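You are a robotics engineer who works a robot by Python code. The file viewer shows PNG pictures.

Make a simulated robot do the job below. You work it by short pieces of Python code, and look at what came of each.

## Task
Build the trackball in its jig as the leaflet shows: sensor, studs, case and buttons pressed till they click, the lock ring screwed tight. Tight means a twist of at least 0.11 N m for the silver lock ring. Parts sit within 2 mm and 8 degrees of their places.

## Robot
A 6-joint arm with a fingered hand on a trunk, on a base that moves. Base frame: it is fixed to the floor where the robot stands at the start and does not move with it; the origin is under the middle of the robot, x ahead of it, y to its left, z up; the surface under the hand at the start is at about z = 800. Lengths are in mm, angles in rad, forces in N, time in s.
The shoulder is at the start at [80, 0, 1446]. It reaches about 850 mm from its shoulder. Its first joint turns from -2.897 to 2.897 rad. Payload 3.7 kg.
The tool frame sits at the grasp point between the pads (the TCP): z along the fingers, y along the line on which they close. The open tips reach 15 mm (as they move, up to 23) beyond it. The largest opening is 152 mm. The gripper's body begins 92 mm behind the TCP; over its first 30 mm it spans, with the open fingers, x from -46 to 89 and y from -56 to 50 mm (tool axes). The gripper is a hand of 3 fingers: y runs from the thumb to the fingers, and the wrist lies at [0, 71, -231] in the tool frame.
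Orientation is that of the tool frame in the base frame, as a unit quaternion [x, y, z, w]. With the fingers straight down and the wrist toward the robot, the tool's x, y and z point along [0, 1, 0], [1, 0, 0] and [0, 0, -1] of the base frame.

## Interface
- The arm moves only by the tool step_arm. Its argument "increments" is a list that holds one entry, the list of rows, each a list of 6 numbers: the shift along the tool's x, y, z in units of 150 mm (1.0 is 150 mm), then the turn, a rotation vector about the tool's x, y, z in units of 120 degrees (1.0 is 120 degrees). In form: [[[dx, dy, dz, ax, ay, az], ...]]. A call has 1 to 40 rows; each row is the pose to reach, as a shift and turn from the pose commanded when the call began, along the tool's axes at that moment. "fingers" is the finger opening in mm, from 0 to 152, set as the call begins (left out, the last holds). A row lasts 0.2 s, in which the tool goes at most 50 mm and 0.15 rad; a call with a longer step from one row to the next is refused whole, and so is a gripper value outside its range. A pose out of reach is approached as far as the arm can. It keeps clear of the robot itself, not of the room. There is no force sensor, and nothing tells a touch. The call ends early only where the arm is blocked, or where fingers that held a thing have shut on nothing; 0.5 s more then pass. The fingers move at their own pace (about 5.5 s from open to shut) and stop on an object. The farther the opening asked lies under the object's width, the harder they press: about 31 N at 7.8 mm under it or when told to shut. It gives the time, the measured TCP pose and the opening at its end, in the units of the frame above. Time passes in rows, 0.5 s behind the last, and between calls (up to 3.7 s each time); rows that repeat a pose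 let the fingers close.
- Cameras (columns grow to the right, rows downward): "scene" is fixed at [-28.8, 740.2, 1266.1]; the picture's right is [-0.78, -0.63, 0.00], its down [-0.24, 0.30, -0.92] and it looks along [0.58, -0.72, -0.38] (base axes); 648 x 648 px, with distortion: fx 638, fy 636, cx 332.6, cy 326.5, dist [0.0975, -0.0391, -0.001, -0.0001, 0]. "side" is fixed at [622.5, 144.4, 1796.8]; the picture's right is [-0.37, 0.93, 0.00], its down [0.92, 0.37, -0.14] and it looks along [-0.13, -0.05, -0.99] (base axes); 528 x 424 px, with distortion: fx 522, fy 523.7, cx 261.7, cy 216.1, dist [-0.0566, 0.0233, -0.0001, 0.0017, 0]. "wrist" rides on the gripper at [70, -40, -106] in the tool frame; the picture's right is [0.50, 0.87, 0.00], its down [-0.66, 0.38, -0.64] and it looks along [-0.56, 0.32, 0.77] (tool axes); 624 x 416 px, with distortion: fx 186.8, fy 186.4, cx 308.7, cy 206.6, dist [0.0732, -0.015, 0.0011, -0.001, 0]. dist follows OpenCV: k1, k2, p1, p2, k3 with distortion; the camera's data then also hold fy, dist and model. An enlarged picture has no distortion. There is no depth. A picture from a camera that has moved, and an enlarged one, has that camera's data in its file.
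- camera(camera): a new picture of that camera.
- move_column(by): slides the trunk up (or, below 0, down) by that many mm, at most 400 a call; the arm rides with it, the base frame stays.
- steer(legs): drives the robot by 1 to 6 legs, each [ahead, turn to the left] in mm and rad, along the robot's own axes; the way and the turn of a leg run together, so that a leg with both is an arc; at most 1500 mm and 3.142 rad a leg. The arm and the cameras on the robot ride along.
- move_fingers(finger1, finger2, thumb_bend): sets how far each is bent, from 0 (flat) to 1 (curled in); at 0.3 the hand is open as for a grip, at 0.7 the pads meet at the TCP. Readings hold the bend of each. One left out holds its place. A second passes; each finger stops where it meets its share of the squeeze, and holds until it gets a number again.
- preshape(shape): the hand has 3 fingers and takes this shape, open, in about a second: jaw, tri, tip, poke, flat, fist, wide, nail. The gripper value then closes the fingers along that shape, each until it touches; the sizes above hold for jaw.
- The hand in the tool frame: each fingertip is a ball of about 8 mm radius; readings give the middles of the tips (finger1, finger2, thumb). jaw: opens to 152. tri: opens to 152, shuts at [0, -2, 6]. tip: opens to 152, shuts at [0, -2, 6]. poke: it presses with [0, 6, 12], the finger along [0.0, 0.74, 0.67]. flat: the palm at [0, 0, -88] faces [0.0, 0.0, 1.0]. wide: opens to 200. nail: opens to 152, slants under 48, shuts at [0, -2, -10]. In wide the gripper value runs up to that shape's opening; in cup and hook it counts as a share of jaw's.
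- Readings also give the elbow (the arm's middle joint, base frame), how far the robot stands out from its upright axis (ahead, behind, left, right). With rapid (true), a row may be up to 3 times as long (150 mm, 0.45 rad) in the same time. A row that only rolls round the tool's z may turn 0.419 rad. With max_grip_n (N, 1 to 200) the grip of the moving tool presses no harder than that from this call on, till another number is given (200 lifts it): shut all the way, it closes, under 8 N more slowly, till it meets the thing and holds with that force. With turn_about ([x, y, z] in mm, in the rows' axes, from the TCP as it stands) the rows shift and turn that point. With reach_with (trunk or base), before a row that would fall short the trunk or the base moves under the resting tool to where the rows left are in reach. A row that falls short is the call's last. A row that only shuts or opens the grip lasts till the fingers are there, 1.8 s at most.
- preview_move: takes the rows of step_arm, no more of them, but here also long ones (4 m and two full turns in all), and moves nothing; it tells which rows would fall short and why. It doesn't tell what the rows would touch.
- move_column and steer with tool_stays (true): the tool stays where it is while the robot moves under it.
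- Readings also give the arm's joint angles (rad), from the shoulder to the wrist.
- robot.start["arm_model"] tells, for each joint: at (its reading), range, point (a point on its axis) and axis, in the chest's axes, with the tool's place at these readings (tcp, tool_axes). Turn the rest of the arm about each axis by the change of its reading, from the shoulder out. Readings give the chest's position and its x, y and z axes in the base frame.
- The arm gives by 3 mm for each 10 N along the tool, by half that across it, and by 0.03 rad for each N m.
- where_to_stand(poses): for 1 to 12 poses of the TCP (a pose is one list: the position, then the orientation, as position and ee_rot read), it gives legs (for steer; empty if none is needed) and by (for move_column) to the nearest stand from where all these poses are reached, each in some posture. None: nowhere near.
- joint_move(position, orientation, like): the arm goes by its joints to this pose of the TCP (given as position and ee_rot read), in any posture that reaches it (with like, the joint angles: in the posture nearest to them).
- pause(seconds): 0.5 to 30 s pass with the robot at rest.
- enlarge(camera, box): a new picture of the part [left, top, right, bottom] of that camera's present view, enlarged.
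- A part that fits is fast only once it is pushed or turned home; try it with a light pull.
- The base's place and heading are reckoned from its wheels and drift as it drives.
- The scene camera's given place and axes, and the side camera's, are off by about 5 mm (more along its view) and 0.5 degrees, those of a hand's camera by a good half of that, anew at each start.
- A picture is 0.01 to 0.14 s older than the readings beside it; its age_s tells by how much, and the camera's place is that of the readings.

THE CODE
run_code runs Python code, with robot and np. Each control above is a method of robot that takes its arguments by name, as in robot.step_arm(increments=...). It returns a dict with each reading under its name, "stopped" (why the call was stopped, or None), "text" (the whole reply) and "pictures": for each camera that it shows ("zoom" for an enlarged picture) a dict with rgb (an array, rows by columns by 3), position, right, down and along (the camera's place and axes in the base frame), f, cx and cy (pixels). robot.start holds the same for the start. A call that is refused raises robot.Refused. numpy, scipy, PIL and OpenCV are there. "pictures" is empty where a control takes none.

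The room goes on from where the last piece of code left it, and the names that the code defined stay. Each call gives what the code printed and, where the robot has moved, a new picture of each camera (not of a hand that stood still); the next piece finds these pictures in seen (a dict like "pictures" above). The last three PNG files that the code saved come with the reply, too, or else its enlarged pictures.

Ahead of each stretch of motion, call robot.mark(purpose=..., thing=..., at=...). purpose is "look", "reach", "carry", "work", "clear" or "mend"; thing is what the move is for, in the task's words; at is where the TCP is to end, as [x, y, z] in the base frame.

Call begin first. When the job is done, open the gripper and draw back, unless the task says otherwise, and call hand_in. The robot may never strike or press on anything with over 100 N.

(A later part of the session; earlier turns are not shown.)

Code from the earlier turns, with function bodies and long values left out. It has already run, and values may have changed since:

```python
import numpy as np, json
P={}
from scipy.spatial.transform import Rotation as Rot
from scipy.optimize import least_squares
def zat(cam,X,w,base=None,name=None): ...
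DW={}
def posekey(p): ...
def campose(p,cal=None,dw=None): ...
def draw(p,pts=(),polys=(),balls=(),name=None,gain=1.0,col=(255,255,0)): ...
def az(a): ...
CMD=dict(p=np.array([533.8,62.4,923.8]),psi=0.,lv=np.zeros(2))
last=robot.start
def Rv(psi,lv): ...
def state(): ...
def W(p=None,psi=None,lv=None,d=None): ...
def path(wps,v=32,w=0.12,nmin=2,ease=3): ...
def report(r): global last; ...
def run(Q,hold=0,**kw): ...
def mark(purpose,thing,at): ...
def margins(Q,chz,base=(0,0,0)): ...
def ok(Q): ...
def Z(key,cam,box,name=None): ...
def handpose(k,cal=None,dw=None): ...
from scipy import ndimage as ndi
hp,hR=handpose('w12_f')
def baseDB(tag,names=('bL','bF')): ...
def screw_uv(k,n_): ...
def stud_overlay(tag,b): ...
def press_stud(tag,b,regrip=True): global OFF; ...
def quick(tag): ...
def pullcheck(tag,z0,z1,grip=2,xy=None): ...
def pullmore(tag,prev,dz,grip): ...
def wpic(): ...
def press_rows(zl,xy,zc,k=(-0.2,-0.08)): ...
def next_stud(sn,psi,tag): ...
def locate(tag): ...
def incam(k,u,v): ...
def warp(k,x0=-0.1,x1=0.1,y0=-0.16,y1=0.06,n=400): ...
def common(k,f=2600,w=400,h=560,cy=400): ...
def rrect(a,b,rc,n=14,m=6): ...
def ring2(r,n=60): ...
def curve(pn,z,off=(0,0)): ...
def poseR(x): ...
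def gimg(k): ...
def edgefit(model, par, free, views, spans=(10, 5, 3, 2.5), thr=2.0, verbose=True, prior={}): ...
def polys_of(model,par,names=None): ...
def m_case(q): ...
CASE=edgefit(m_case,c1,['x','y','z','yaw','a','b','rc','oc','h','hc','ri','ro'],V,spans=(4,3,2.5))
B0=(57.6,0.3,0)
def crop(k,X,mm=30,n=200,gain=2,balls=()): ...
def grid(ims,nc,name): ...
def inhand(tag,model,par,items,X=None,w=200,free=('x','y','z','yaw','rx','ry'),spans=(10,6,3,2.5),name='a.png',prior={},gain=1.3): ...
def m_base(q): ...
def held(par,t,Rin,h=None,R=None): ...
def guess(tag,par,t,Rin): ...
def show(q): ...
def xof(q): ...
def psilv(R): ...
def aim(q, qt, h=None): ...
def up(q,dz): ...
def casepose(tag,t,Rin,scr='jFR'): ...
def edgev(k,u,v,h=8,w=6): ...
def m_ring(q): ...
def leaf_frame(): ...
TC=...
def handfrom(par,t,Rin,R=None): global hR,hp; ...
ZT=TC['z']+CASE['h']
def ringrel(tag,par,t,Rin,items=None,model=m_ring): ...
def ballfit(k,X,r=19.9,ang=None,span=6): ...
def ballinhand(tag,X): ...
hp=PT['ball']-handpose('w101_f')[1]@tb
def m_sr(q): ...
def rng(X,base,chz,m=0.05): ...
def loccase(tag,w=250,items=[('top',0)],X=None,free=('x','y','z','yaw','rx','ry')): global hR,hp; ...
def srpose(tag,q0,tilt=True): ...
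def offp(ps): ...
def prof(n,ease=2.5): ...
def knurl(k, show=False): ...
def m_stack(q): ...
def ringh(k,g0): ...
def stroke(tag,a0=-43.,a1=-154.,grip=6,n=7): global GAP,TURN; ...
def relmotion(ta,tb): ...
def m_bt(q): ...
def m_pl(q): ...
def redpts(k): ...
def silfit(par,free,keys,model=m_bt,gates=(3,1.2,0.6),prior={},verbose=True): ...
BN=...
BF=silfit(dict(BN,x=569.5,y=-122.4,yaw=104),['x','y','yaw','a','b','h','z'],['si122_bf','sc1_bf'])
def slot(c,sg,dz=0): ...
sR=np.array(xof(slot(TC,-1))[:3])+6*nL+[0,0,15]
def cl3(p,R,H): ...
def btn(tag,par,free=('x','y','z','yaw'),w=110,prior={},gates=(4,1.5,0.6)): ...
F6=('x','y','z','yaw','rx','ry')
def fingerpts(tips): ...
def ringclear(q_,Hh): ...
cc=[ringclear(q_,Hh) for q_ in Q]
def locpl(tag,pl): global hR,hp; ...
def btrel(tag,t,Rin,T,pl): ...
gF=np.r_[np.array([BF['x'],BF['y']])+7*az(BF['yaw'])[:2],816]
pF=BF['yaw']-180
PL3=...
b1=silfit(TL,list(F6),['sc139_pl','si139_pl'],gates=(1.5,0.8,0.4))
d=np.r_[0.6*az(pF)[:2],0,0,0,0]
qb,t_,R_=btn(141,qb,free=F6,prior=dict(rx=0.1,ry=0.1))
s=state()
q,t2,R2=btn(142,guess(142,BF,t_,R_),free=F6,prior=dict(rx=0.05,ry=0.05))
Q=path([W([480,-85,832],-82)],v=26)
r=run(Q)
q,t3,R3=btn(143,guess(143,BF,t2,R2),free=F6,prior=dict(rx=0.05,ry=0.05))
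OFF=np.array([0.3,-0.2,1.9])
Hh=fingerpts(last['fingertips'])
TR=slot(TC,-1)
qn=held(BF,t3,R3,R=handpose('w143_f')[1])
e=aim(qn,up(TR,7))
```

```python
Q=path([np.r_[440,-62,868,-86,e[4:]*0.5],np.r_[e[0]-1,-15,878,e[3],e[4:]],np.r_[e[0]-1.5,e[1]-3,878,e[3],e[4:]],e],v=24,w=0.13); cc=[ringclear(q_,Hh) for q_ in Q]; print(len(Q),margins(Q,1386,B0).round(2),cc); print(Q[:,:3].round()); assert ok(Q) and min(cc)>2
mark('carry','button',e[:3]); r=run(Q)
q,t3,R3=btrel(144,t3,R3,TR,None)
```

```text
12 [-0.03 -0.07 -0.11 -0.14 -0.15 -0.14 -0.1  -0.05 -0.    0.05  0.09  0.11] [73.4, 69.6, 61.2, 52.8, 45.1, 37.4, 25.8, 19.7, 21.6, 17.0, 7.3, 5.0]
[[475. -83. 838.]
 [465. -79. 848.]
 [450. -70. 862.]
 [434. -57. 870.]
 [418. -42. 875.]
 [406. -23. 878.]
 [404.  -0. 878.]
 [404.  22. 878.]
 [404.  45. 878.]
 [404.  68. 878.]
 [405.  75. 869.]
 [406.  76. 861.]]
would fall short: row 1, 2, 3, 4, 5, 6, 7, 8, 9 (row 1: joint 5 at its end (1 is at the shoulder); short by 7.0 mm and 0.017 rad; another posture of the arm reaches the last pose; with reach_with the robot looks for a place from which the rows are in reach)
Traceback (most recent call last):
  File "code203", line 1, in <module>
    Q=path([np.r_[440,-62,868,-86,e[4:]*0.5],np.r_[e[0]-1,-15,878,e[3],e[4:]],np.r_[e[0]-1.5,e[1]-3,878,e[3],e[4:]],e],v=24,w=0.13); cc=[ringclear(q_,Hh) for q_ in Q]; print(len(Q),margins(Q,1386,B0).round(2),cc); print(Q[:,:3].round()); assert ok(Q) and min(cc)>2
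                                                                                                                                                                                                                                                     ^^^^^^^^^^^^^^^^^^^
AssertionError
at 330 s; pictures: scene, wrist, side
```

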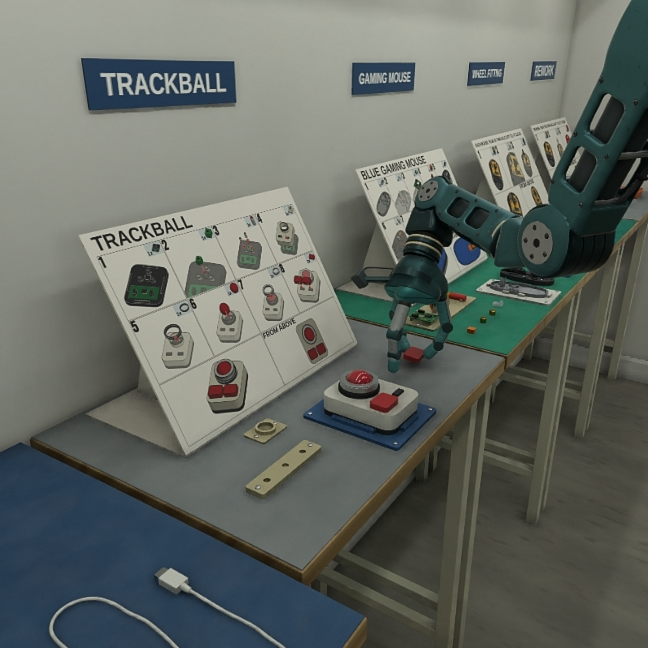

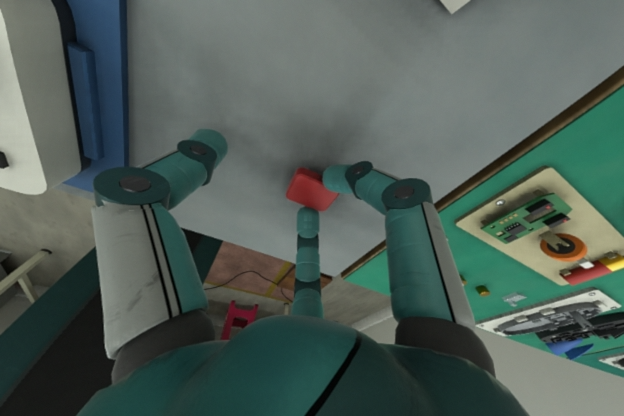

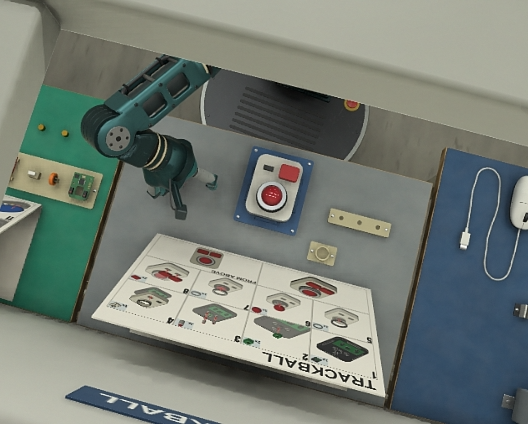

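```python
mark('carry','button',e[:3])
r=robot.move_column(by=56); CMD['p']=CMD['p']+[0,0,56]; report(r); CHZ=last['chest position'][2]
Q=path([np.r_[425,-15,882,-91,e[4:]*0.6],np.r_[e[0]-1.5,e[1]-6,877,e[3],e[4:]],e],v=24,w=0.13); cc=[ringclear(q_,Hh) for q_ in Q]; print(len(Q),margins(Q,CHZ,B0).round(2),cc); assert ok(Q) and min(cc)>2
r=run(Q)
q,t3,R3=btrel(144,t3,R3,TR,None)
```

```text
t 331.7 stopped None pos [479.3 -85.4 883.2] meas-cmd [-0.7 -0.4 -4.8] rot err deg [-0.01 -0.09 -0.2 ] w 64.9 chest [60.1, 1.3, 1440.9] base [57.6, 0.3, -0.001]
   tips [[17.5, 11.6, 6.1], [-22.0, 13.4, 7.8], [-0.1, -67.1, 5.9]] bend [0.63, 0.6, 0.41] q [0.417, 0.244, 0.0, 1.445, 0.644, -2.009, 1.199]
11 [-0.01  0.01  0.03  0.05  0.08  0.11  0.13  0.16  0.2   0.24  0.26] [77.9, 67.3, 51.6, 36.7, 23.6, 15.0, 13.2, 18.2, 18.1, 7.8, 5.0]
t 334.2 stopped None pos [402.5  74.7 857.2] meas-cmd [-3.   -1.06 -4.  ] rot err deg [ 0.02 -0.31 -0.09] w 64.9 chest [60.1, 1.2, 1440.9] base [57.6, 0.3, -0.001]
   tips [[17.5, 11.6, 6.1], [-22.0, 13.4, 7.8], [-0.1, -67.1, 5.9]] bend [0.63, 0.6, 0.41] q [-0.01, -0.024, 0.0, 1.677, 0.717, -1.728, 1.681]
{'x': 450.68, 'y': 95.01, 'z': 814.13, 'yaw': 6.49, 'rx': -0.67, 'ry': 1.09}
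[('w144_k', 'top', 49, 0.1)]
hand [404.15  76.26 857.29] cmd-hand [ 1.36 -0.5   3.91] rot [ 0.6  -1.45 -0.52]
{'x': 401.06, 'y': 70.94, 'z': 842.44, 'yaw': 95.78, 'rx': -1.24, 'ry': -0.09} [('sc144_c', 167, 0.07), ('w144_c', 150, 0.11)]
button minus seat [-0.33  0.55  6.07 -0.4  -1.24 -0.09] in hand [-1.94  5.56 14.96]
at 334 s; pictures: scene, wrist, side, c.png, a.png, b.png
```

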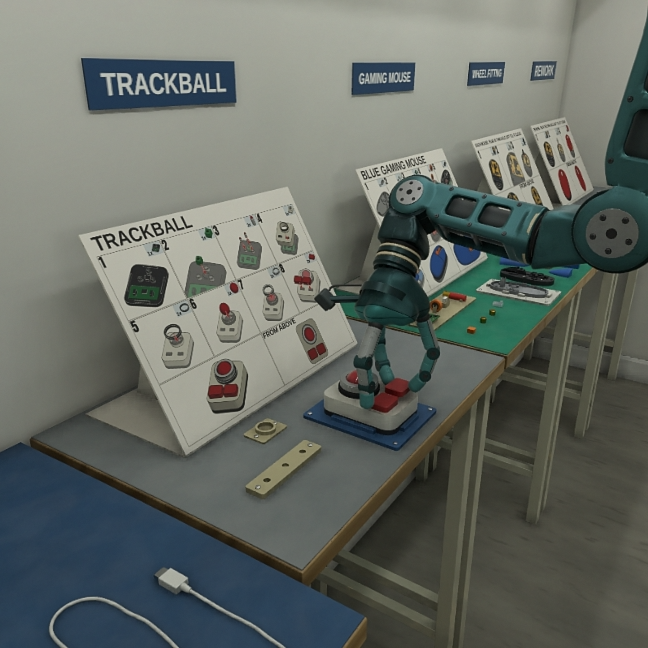

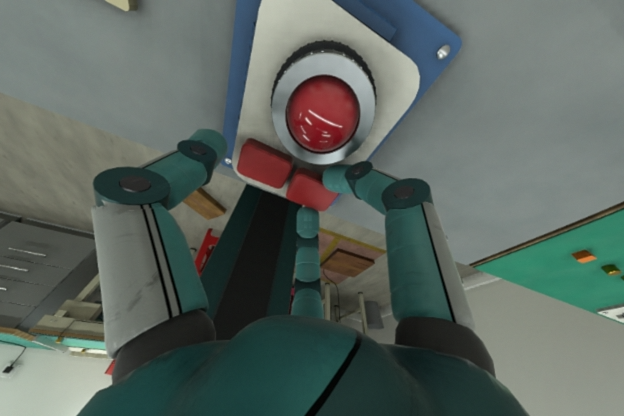

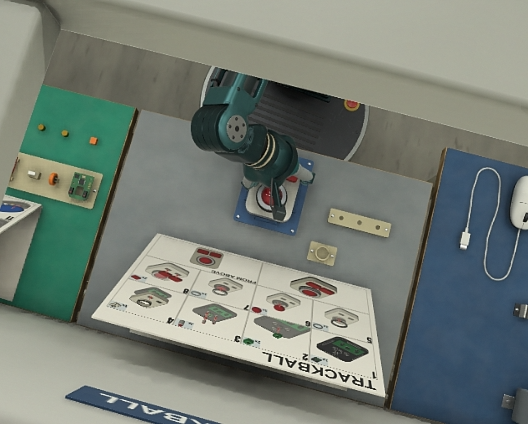

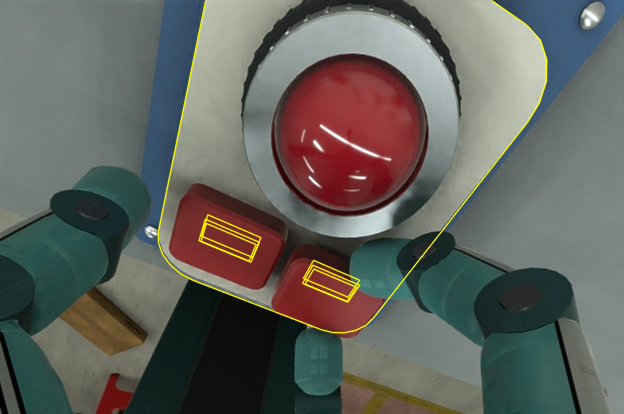

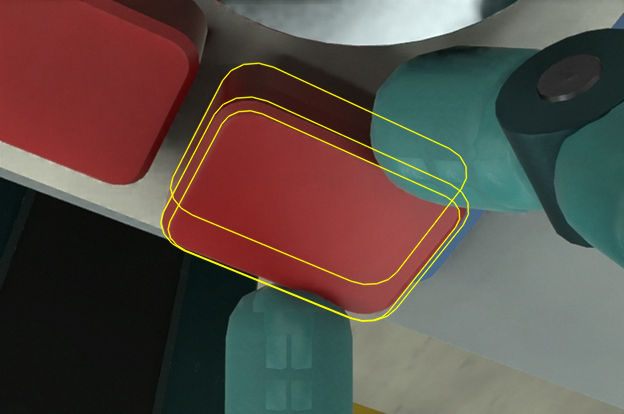

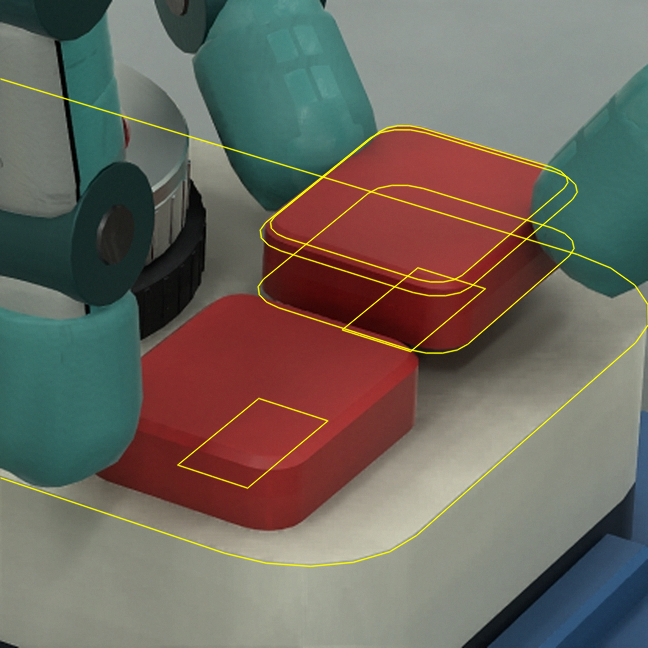

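```python
def m_all(q):
    d=dict(top=curve(rrect(58,44.03,16.15),CASE['h'],(-20,0))); return d
def locpl(tag,pl=None):
    global hp,hR
    kf=f'w{tag}_f'; P[kf]=P.get(kf) or wpic(); key=posekey(P[kf]); DW.pop(key,None); k=f'w{tag}_k'; Z(k,'wrist',[140,0,470,220])
    rgb=P[k]['rgb'].astype(float); red=ndi.binary_dilation(rgb[...,0]-0.5*(rgb[...,1]+rgb[...,2])>14,iterations=9)
    def mk(uv): u=np.clip(uv.round().astype(int),0,[red.shape[1]-1,red.shape[0]-1]); return ~red[u[:,1],u[:,0]]
    V={k:[('top',0,mk)]}; c0=dict(TC)
    c=edgefit(m_all,c0,['x','y','z'],V,spans=(6,4),verbose=False); c=edgefit(m_all,c,['x','y','z','yaw','rx','ry'],V,spans=(3,2.5),prior=dict(rx=1.5,ry=1.5))
    M=np.array([[0,0,21],[38,44,21],[38,-44,21],[-78,44,21],[-78,-44,21],[0,0,60]],float); o,R=campose(P[kf]); A=(M@poseR(xof(c)).T+xof(c)[:3]-o)@R; Bw=M@poseR(xof(TC)).T+xof(TC)[:3]
    def f(x):
        oo,RR=campose(P[kf],dw={key:x}); return ((Bw-oo)@RR-A).ravel()
    DW[key]=least_squares(f,np.zeros(6)).x; hp,hR=handpose(kf); print('hand',hp,'cmd-hand',CMD['p']-hp,'rot',np.degrees(Rot.from_matrix(hR@Rv(CMD['psi'],CMD['lv']).T).as_rotvec())); draw(k,polys=polys_of(m_all,c0)+polys_of(m_bt,b1),name='c.png',gain=1.3)
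h,R=handpose('w143_f'); q143=silfit(guess(143,BF,t2,R2),list(F6),['w143_c'],gates=(2,1,0.5)); t3=R.T@(np.array(xof(q143)[:3])-h); R3=R.T@poseR(xof(q143))
q,t3,R3=btrel(144,t3,R3,TR,None)
```

```text
{'x': 477.92, 'y': -90.87, 'z': 813.82, 'yaw': 102.25, 'rx': 0.04, 'ry': -6.57} [('w143_c', 255, 0.02)]
{'x': 451.21, 'y': 95.25, 'z': 813.85, 'yaw': 6.24, 'rx': -0.0, 'ry': -0.02}
[('w144_k', 'top', 41, 0.01)]
hand [404.56  76.32 858.71] cmd-hand [ 0.94 -0.56  2.5 ] rot [-0.07 -0.34 -0.27]
{'x': 400.72, 'y': 70.77, 'z': 842.67, 'yaw': 95.97, 'rx': 0.02, 'ry': -0.06} [('sc144_c', 200, 0.02), ('w144_c', 186, 0.03)]
button minus seat [-0.67  0.38  6.3  -0.21  0.02 -0.06] in hand [-2.3   5.6  16.31]
at 334 s; pictures: c.png, a.png, b.png
```

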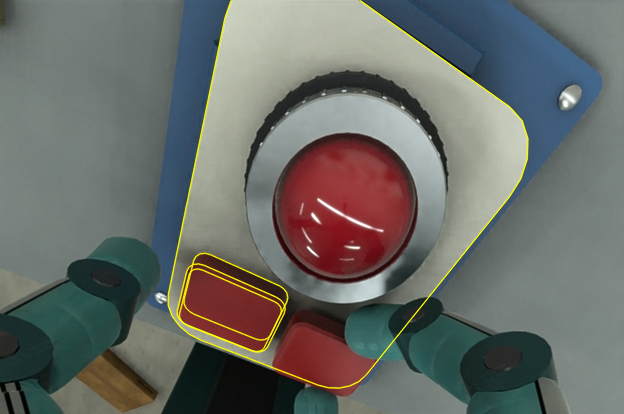

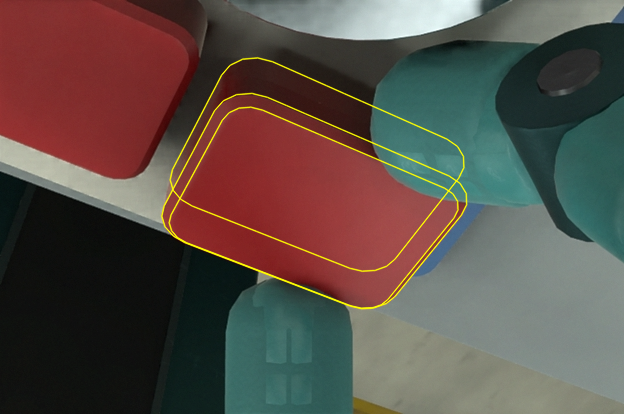

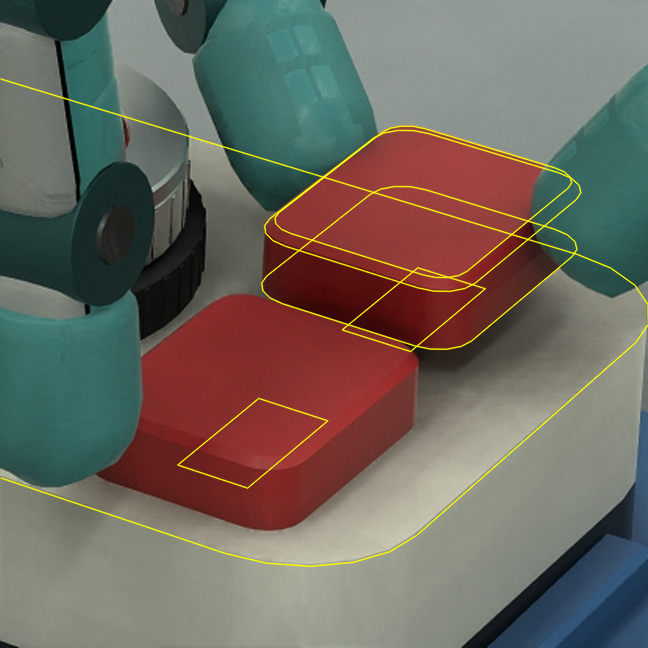

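```python
s=state(); d=np.array([0.5,-0.35,-1.8,0.15,0,0])
r=run(np.array([s+0.6*d,s+d]))
q,t3,R3=btrel(145,t3,R3,TR,None)
```

```text
t 335.1 stopped None pos [405.2  75.7 855.5] meas-cmd [-0.8   0.29 -3.9 ] rot err deg [ 0.   -0.31 -0.24] w 64.9 chest [60.0, 1.5, 1440.9] base [57.6, 0.3, -0.001]
   tips [[17.5, 11.6, 6.1], [-22.0, 13.4, 7.8], [-0.1, -67.1, 5.9]] bend [0.63, 0.6, 0.41] q [-0.01, -0.021, 0.0, 1.667, 0.716, -1.721, 1.674]
{'x': 450.42, 'y': 95.96, 'z': 814.57, 'yaw': 6.26, 'rx': 0.0, 'ry': 0.01}
[('w145_k', 'top', 42, 0.02)]
hand [405.95  76.28 856.87] cmd-hand [ 0.06 -0.87  2.53] rot [-0.05 -0.27 -0.43]
{'x': 402.04, 'y': 70.72, 'z': 840.78, 'yaw': 95.96, 'rx': 0.02, 'ry': -0.02} [('sc145_c', 181, 0.03), ('w145_c', 217, 0.02)]
button minus seat [ 0.66  0.33  4.41 -0.21  0.02 -0.02] in hand [-2.33  5.62 16.38]
at 335 s; pictures: scene, wrist, side, c.png, a.png, b.png
```

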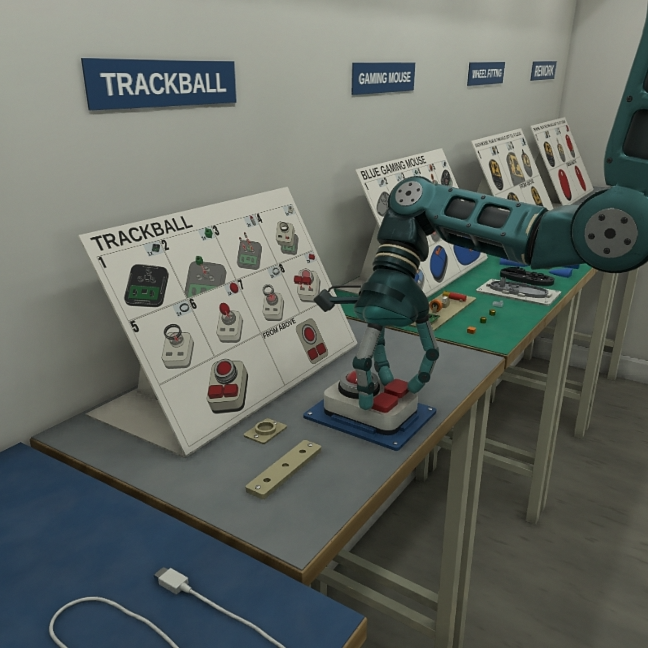

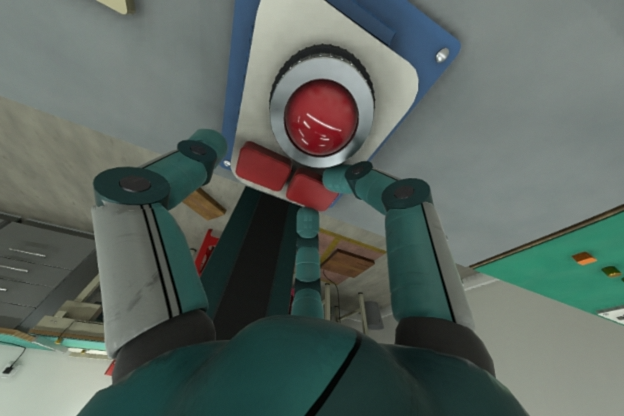

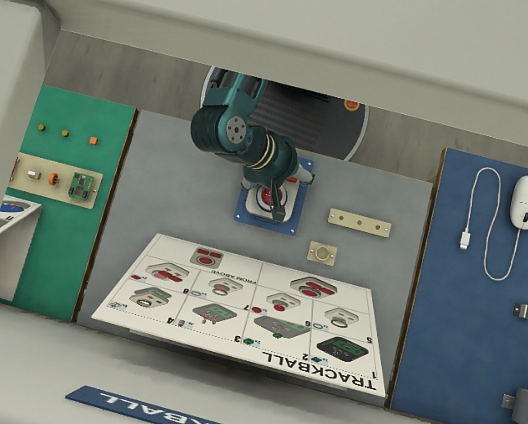

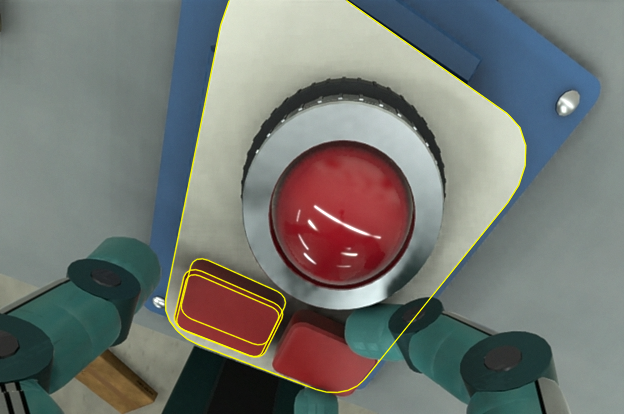

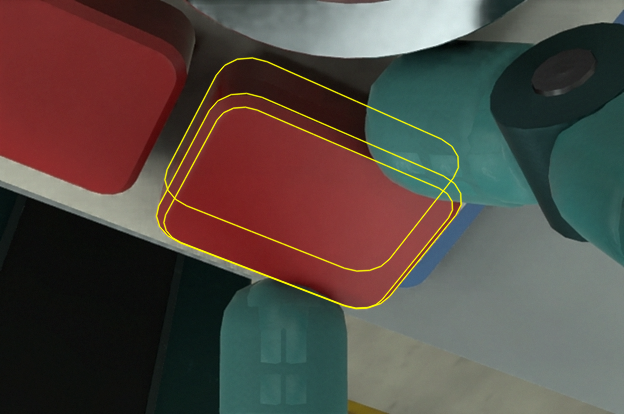

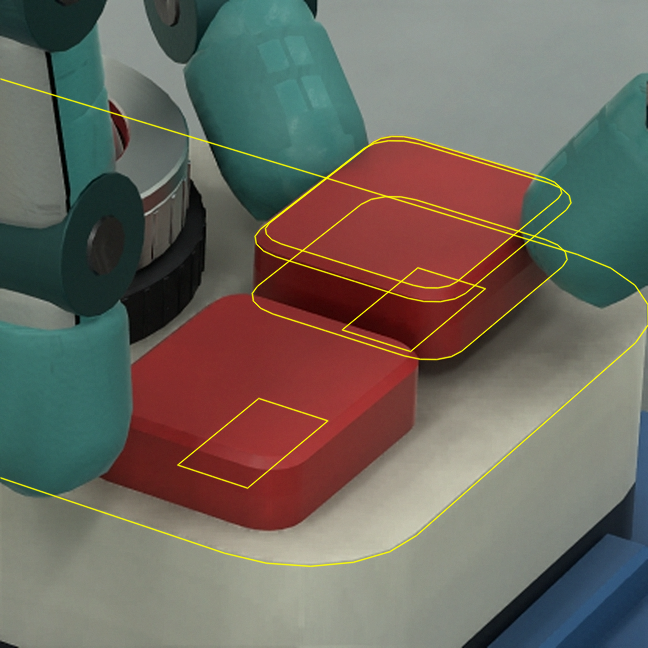

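```python
s=state(); d=np.array([-0.4,-0.3,0,0,0,0])
r=run(np.array([s+d+[0,0,-z,0,0,0] for z in (0.6,2,3.4)]))
q,t3,R3=btrel(146,t3,R3,TR,None)
```

```text
t 335.8 stopped None pos [404.3  73.9 853.2] meas-cmd [-1.3  -1.21 -2.8 ] rot err deg [ 0.   -0.31 -0.24] w 64.9 chest [59.9, 1.4, 1440.9] base [57.6, 0.3, -0.001]
   tips [[17.5, 11.6, 6.1], [-22.0, 13.4, 7.8], [-0.1, -67.1, 5.9]] bend [0.63, 0.6, 0.41] q [-0.009, -0.021, 0.0, 1.656, 0.716, -1.716, 1.667]
{'x': 451.35, 'y': 94.85, 'z': 813.71, 'yaw': 6.26, 'rx': 0.01, 'ry': 0.4}
[('w146_k', 'top', 45, 0.03)]
hand [405.15  75.77 853.82] cmd-hand [ 0.46 -0.66  2.19] rot [-0.13 -0.63 -0.5 ]
{'x': 401.53, 'y': 70.22, 'z': 837.96, 'yaw': 95.76, 'rx': -0.05, 'ry': -0.23} [('sc146_c', 176, 0.05), ('w146_c', 198, 0.06)]
button minus seat [ 0.14 -0.18  1.59 -0.42 -0.05 -0.23] in hand [-2.17  5.6  16.1 ]
at 336 s; pictures: scene, wrist, side, c.png, a.png, b.png
```

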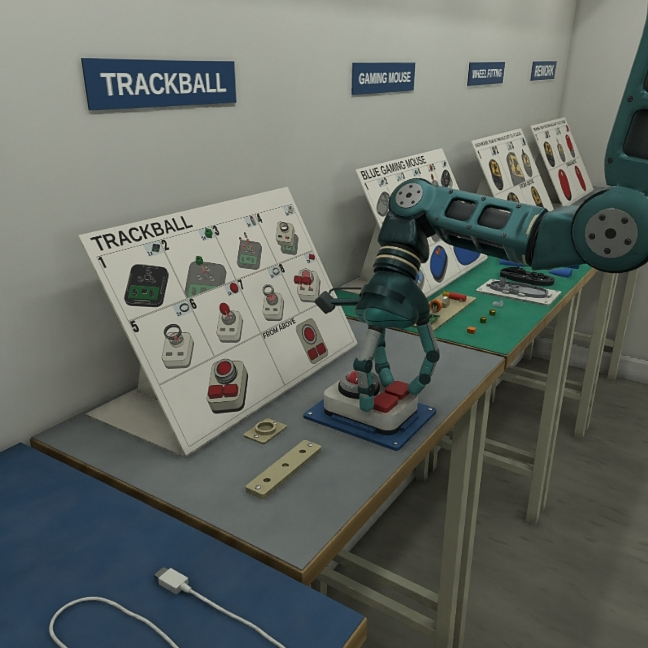

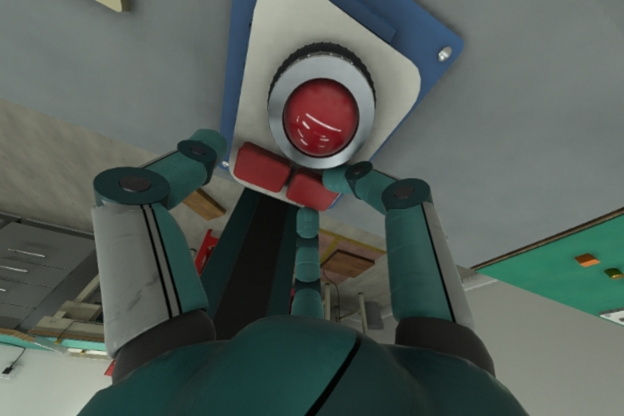

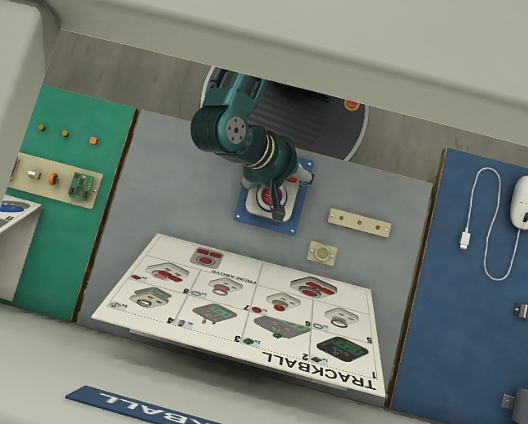

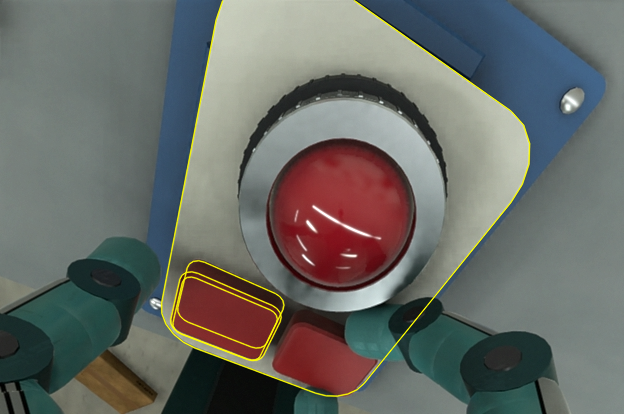

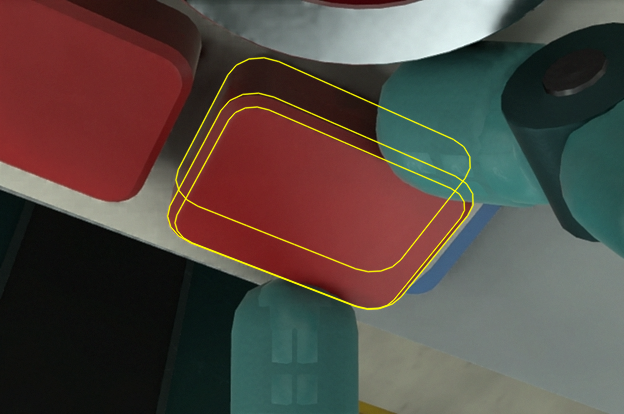

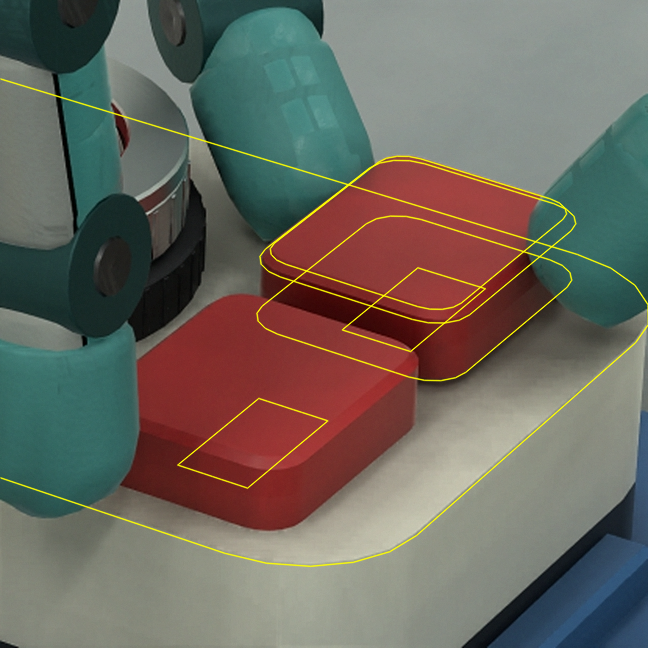

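```python
mark('work','button',CMD['p']-[0,0,5]); s146=state()
r=run(np.array([s146+[-0.14*max(d-1,0),0,-d,0,0,0] for d in (1.3,2.8,4.3,5.8,7.2)]))
q,t3,R3=btrel(147,t3-[0,0,1.2],R3,TR,None)
```

```text
t 337.3 stopped None pos [406.9  75.3 850.8] meas-cmd [2.16 0.19 2.  ] rot err deg [-0.11 -0.77 -0.35] w 64.2 chest [59.1, -0.3, 1442.4] base [57.6, 0.3, -0.001]
   tips [[17.3, 9.8, 5.5], [-22.8, 13.5, 7.8], [-0.1, -67.1, 5.9]] bend [0.64, 0.6, 0.41] q [-0.009, -0.023, 0.0, 1.648, 0.712, -1.7, 1.655]
{'x': 450.43, 'y': 95.86, 'z': 813.92, 'yaw': 6.37, 'rx': 0.0, 'ry': 0.12}
[('w147_k', 'top', 46, 0.03)]
hand [406.29  75.31 851.45] cmd-hand [-1.55 -0.2  -2.65] rot [-0.15 -0.93 -0.54]
{'x': 401.67, 'y': 70.17, 'z': 837.07, 'yaw': 96.98, 'rx': 1.54, 'ry': -1.12} [('sc147_c', 167, 0.04), ('w147_c', 195, 0.06)]
button minus seat [ 0.28 -0.22  0.7   0.8   1.54 -1.12] in hand [-3.37  5.14 14.72]
at 337 s; pictures: scene, wrist, side, c.png, a.png, b.png
```

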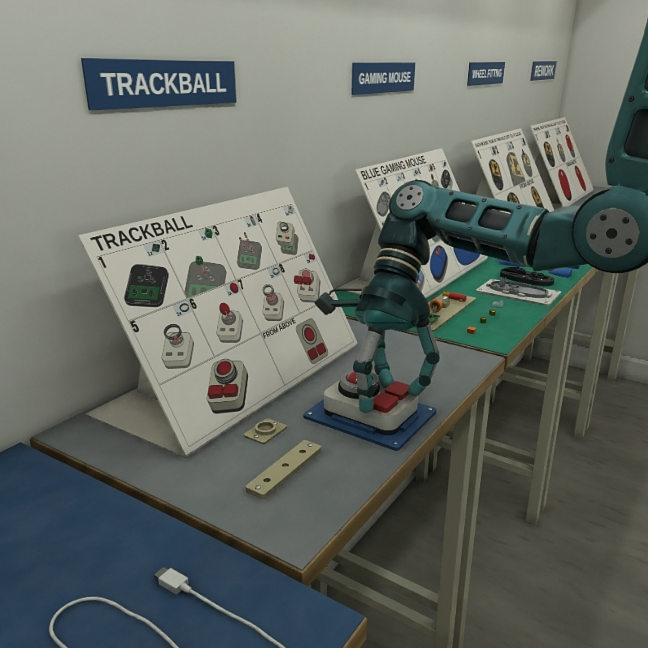

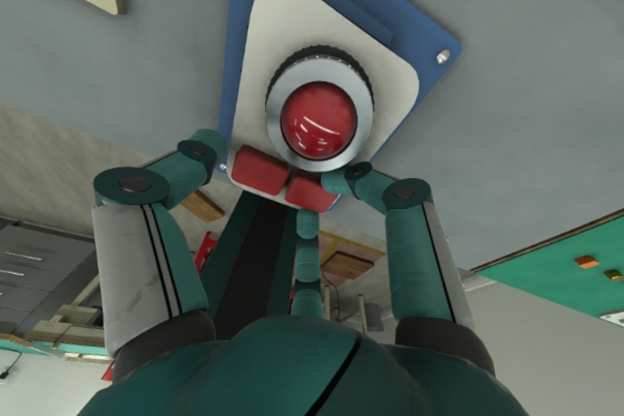

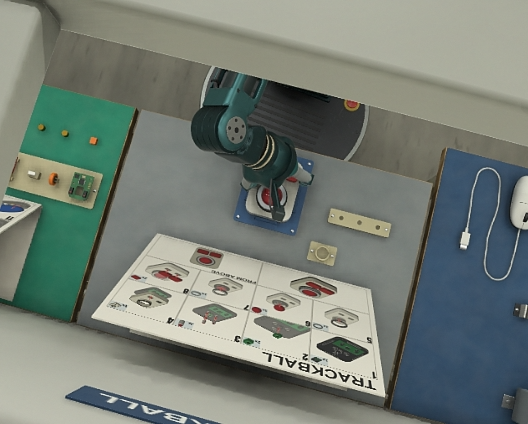

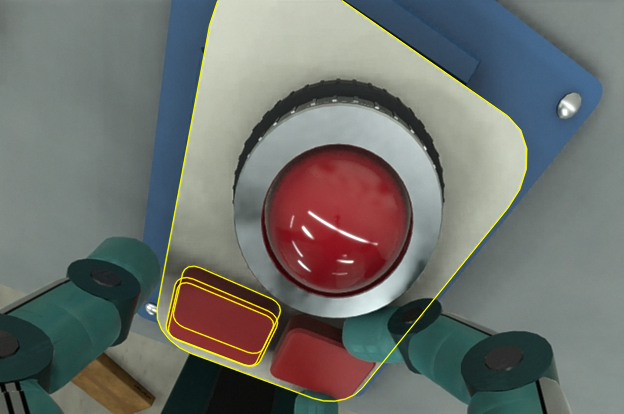

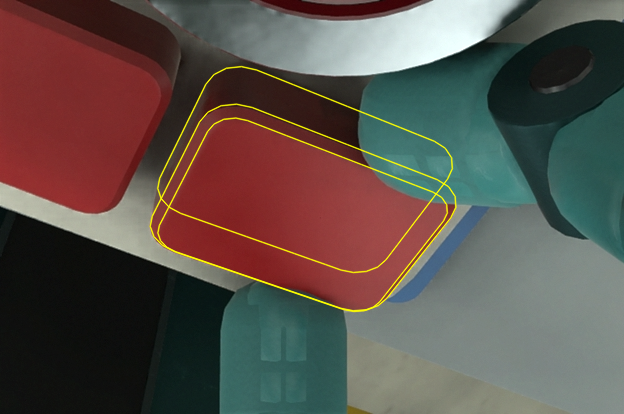

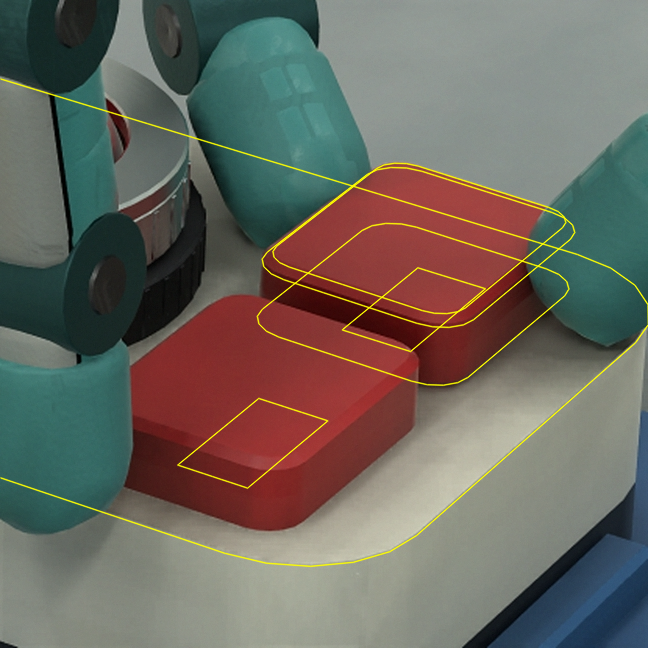

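```python
print(state())
print(last['fingertips'], last.get('position'))
```

```text
[404.74  75.11 848.8  -87.93   6.39  -0.45]
[[17.3, 9.8, 5.5], [-22.8, 13.5, 7.8], [-0.1, -67.1, 5.9]] [406.9, 75.3, 850.8]
at 337 s; pictures: none, as the robot has not moved
```

```python
from PIL import Image
a=zat('scene',[402,80,850],90); b=zat('wrist',[401.4,70.4,842],200,P['w147_f']); c=zat('side',[402,80,845],90)
for n,p in zip('abc',(a,b,c)): Image.fromarray(np.clip(p['rgb']*1.4,0,255).astype(np.uint8)).save(n+'.png')
print(BN, TR, b1)
```

```text
{'x': np.float64(457.4888687277541), 'y': np.float64(-166.52086354099532), 'z': np.float64(801.093000926425), 'yaw': np.float64(7.280084143778439), 'rx': 0, 'ry': 0, 'a': 18, 'b': 14, 'rc': 5, 'ch': 1.2, 'cv': 1.2, 'h': 9} {'x': np.float64(401.3851495671353), 'y': np.float64(70.39255780278135), 'z': np.float64(836.3718620369598), 'yaw': np.float64(96.17750985282004), 'rx': 0, 'ry': 0, 'a': 18, 'b': 14, 'rc': 5, 'ch': 1.2, 'cv': 1.2, 'h': 9} {'x': np.float64(397.08565989504024), 'y': np.float64(110.16126719322536), 'z': np.float64(836.5775653534546), 'yaw': np.float64(-84.04725083680884), 'rx': np.float64(0.07860408786031459), 'ry': np.float64(-0.16977218512924827), 'a': 18, 'b': 14, 'rc': 5, 'ch': 1.2, 'cv': 1.2, 'h': 9}
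at 337 s; pictures: a.png, b.png, c.png
```

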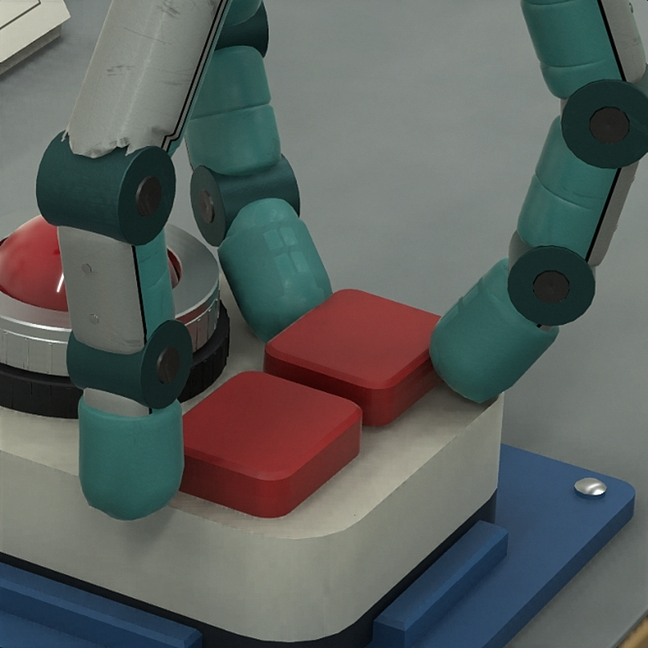

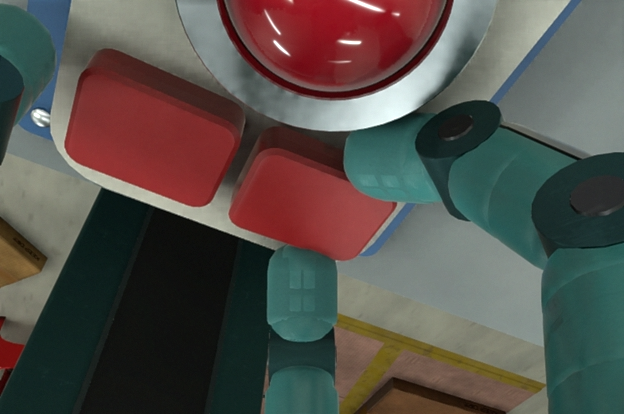

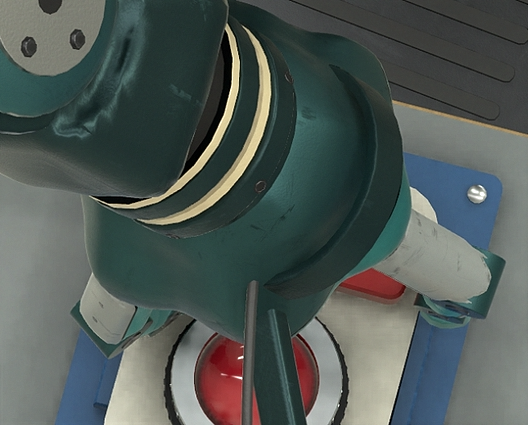

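```python
tg=s146.copy(); tg[2]-=1.2; print(s146)
mark('work','right button',tg[:3])
r=run(path([tg],v=3))
q,t3,R3=btrel(148,t3,R3,TR,None); print(last['fingertips'])
```

```text
[405.6   75.11 856.   -87.93   6.39  -0.45]
t 338.6 stopped None pos [403.6  75.5 852.2] meas-cmd [-2.    0.39 -2.6 ] rot err deg [-0.   -0.3  -0.35] w 64.9 chest [59.4, 0.2, 1442.7] base [57.6, 0.3, -0.001]
   tips [[19.4, 10.8, 7.1], [-22.8, 13.5, 7.8], [-0.1, -67.1, 5.9]] bend [0.63, 0.6, 0.41] q [-0.009, -0.021, 0.0, 1.655, 0.714, -1.712, 1.665]
{'x': 450.48, 'y': 95.81, 'z': 814.38, 'yaw': 6.62, 'rx': -0.0, 'ry': 0.02}
[('w148_k', 'top', 43, 0.03)]
hand [405.75  75.79 853.57] cmd-hand [-0.15 -0.68  1.24] rot [-0.02 -0.4  -0.8 ]
{'x': 401.14, 'y': 69.89, 'z': 837.42, 'yaw': 96.26, 'rx': -0.27, 'ry': 0.6} [('sc148_c', 177, 0.05), ('w148_c', 201, 0.06)]
button minus seat [-0.25 -0.5   1.05  0.08 -0.27  0.6 ] in hand [-3.04  5.98 16.49]
[[19.4, 10.8, 7.1], [-22.8, 13.5, 7.8], [-0.1, -67.1, 5.9]]
at 339 s; pictures: scene, wrist, side, c.png, a.png, b.png
```

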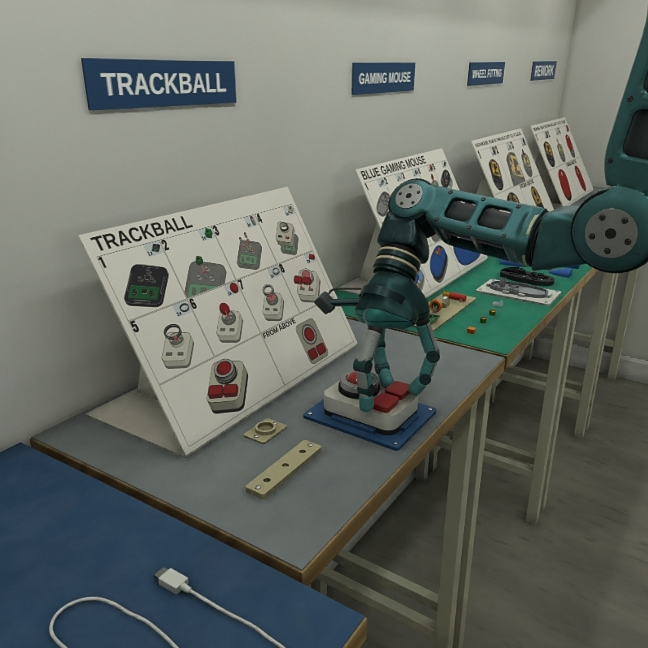

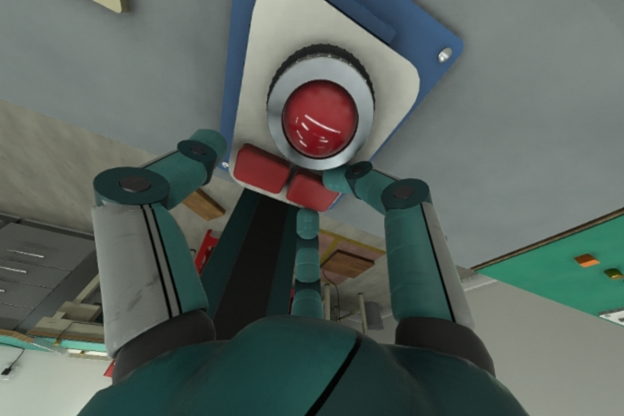

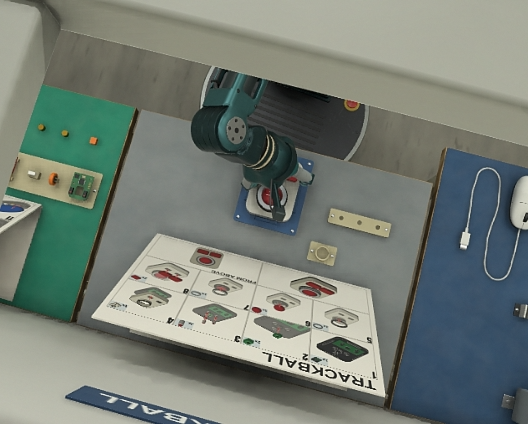

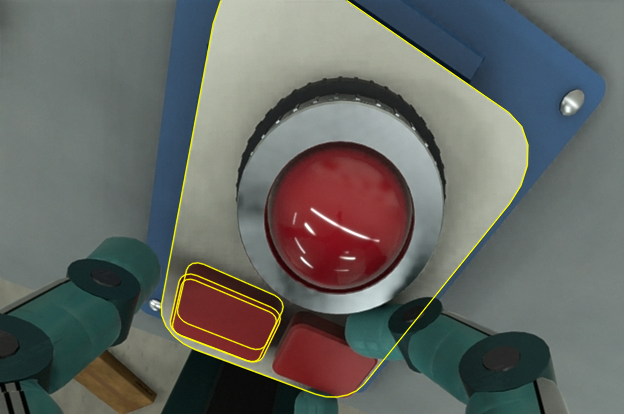

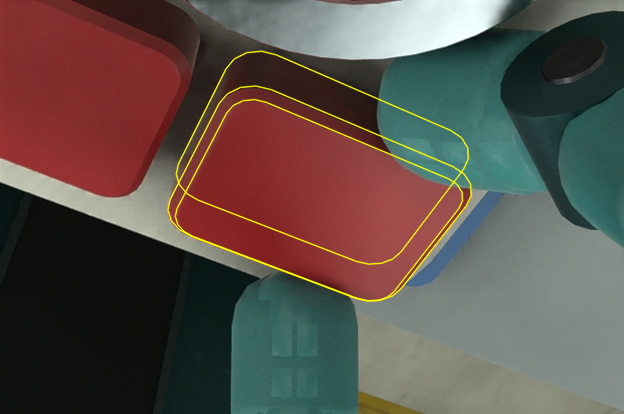

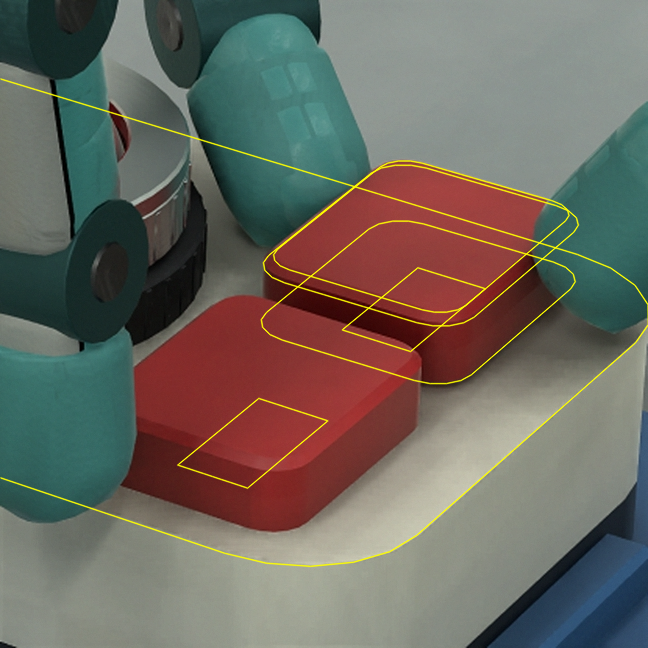

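```python
def tipsof(b1_,b2_,bt):
    out=[]
    for b,d in zip((b1_,b2_,bt),([0.866,0.5],[-0.866,0.5],[0,-1])):
        r_=84-190*(b-0.3)+0.7; out.append([d[0]*r_,d[1]*r_,7.0])
    return out
s=state()
print('now',ringclear(s,fingerpts(last['fingertips'])),'opened',ringclear(s,fingerpts(tipsof(0.62,0.58,0.40))))
tp=np.array(tipsof(0.685,0.685,0.40)); mid=tp[:2].mean(0); print(tp,mid)
psi_=-86.; R_=Rv(psi_,np.array([0.,0.]))
top=np.array([TR['x'],TR['y'],ZT+9+1.3])
hand_c=top+[0,0,8.3]-R_@mid; print('hand at contact',hand_c, 'OFF',OFF)
up=W(hand_c+OFF+[-0.5,0,5.0],psi_,(0,0))
w1=W(d=[0,0,9]); w1[4:]=(5.,-0.3)
Q=path([w1,up],v=6,w=0.04)
for q_ in Q:
    X=np.array(tipsof(0.62,0.58,0.40))@Rv(q_[3],q_[4:]).T+q_[:3]-OFF
    L=(X-xof(TR)[:3])@poseR(xof(TR))
    print(q_.round(1),ringclear(q_,fingerpts(tipsof(0.62,0.58,0.40))),L.round(1).tolist())
print(margins(Q,CHZ,B0))
dn=up.copy(); dn[2]-=7.5
print(ringclear(dn,fingerpts(tp)))
```

```text
now 1.6 opened 1.8
[[ 10.     5.77   7.  ]
 [-10.     5.77   7.  ]
 [  0.   -65.7    7.  ]] [0.   5.77 7.  ]
hand at contact [400.98  76.15 861.97] OFF [ 0.3 -0.2  1.9]
[405.6  75.1 856.7 -87.9   6.3  -0.4] 2.2 [[-8.8, -23.3, 9.1], [-9.2, 24.5, 14.3], [70.1, -8.4, 12.2]]
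[405.6  75.1 860.6 -87.9   5.8  -0.4] 3.5 [[-8.8, -23.4, 13.1], [-9.2, 24.5, 17.9], [70.1, -8.5, 16.0]]
[405.1  75.2 865.7 -87.7   4.1  -0.2] 4.3 [[-8.6, -23.2, 18.9], [-9.2, 24.8, 22.3], [70.2, -7.9, 20.9]]
[403.   75.6 867.9 -86.9   2.   -0.1] 5.5 [[-7.8, -21.7, 21.9], [-9.0, 26.4, 23.5], [70.8, -5.2, 22.9]]
[401.5  75.8 868.7 -86.3   0.7  -0. ] 6.4 [[-7.2, -20.5, 23.1], [-8.9, 27.6, 23.7], [71.3, -3.2, 23.5]]
[400.8  76.  868.9 -86.    0.    0. ] 6.8 [[-6.9, -20.0, 23.6], [-8.9, 28.1, 23.6], [71.5, -2.2, 23.6]]
[0.27 0.27 0.27 0.28 0.29 0.3 ]
5.6
at 339 s; pictures: none, as the robot has not moved
```

```python
mark('clear','right button',state()[:3])
r=robot.move_fingers(finger1=0.62,finger2=0.58); report(r)
s=state(); R_=Rv(s[3],s[4:]); OFF=np.array([0.2,-0.6,2.0])
X=np.array(last['fingertips'])@R_.T+s[:3]-OFF
print(((X-xof(TR)[:3])@poseR(xof(TR))).round(1))
q,t3,R3=btrel(149,t3,R3,TR,None); print(last['fingertips'])
```

```text
t 339.5 stopped None pos [403.7  75.4 851.9] meas-cmd [-1.9   0.29 -2.9 ] rot err deg [-0.   -0.3  -0.35] w 66.1 chest [59.5, 0.1, 1442.7] base [57.6, 0.3, -0.001]
   tips [[19.7, 11.6, 6.1], [-27.2, 15.2, 8.2], [-0.1, -67.1, 5.9]] bend [0.62, 0.58, 0.41] q [-0.009, -0.021, 0.0, 1.653, 0.716, -1.712, 1.663]
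[[ -8.  -22.6   8. ]
 [ -8.2  24.4  11.1]
 [ 71.9  -8.7  11.4]]
{'x': 450.52, 'y': 95.85, 'z': 814.39, 'yaw': 6.62, 'rx': -0.0, 'ry': -0.0}
[('w149_k', 'top', 42, 0.02)]
hand [405.8   75.69 853.28] cmd-hand [-0.2  -0.59  1.52] rot [ 0.01 -0.36 -0.8 ]
{'x': 401.19, 'y': 69.97, 'z': 837.51, 'yaw': 95.54, 'rx': -0.41, 'ry': 0.32} [('sc149_c', 205, 0.05), ('w149_c', 242, 0.05)]
button minus seat [-0.19 -0.42  1.13 -0.64 -0.41  0.32] in hand [-3.06  5.81 16.12]
[[19.7, 11.6, 6.1], [-27.2, 15.2, 8.2], [-0.1, -67.1, 5.9]]
at 340 s; pictures: scene, wrist, side, c.png, a.png, b.png
```

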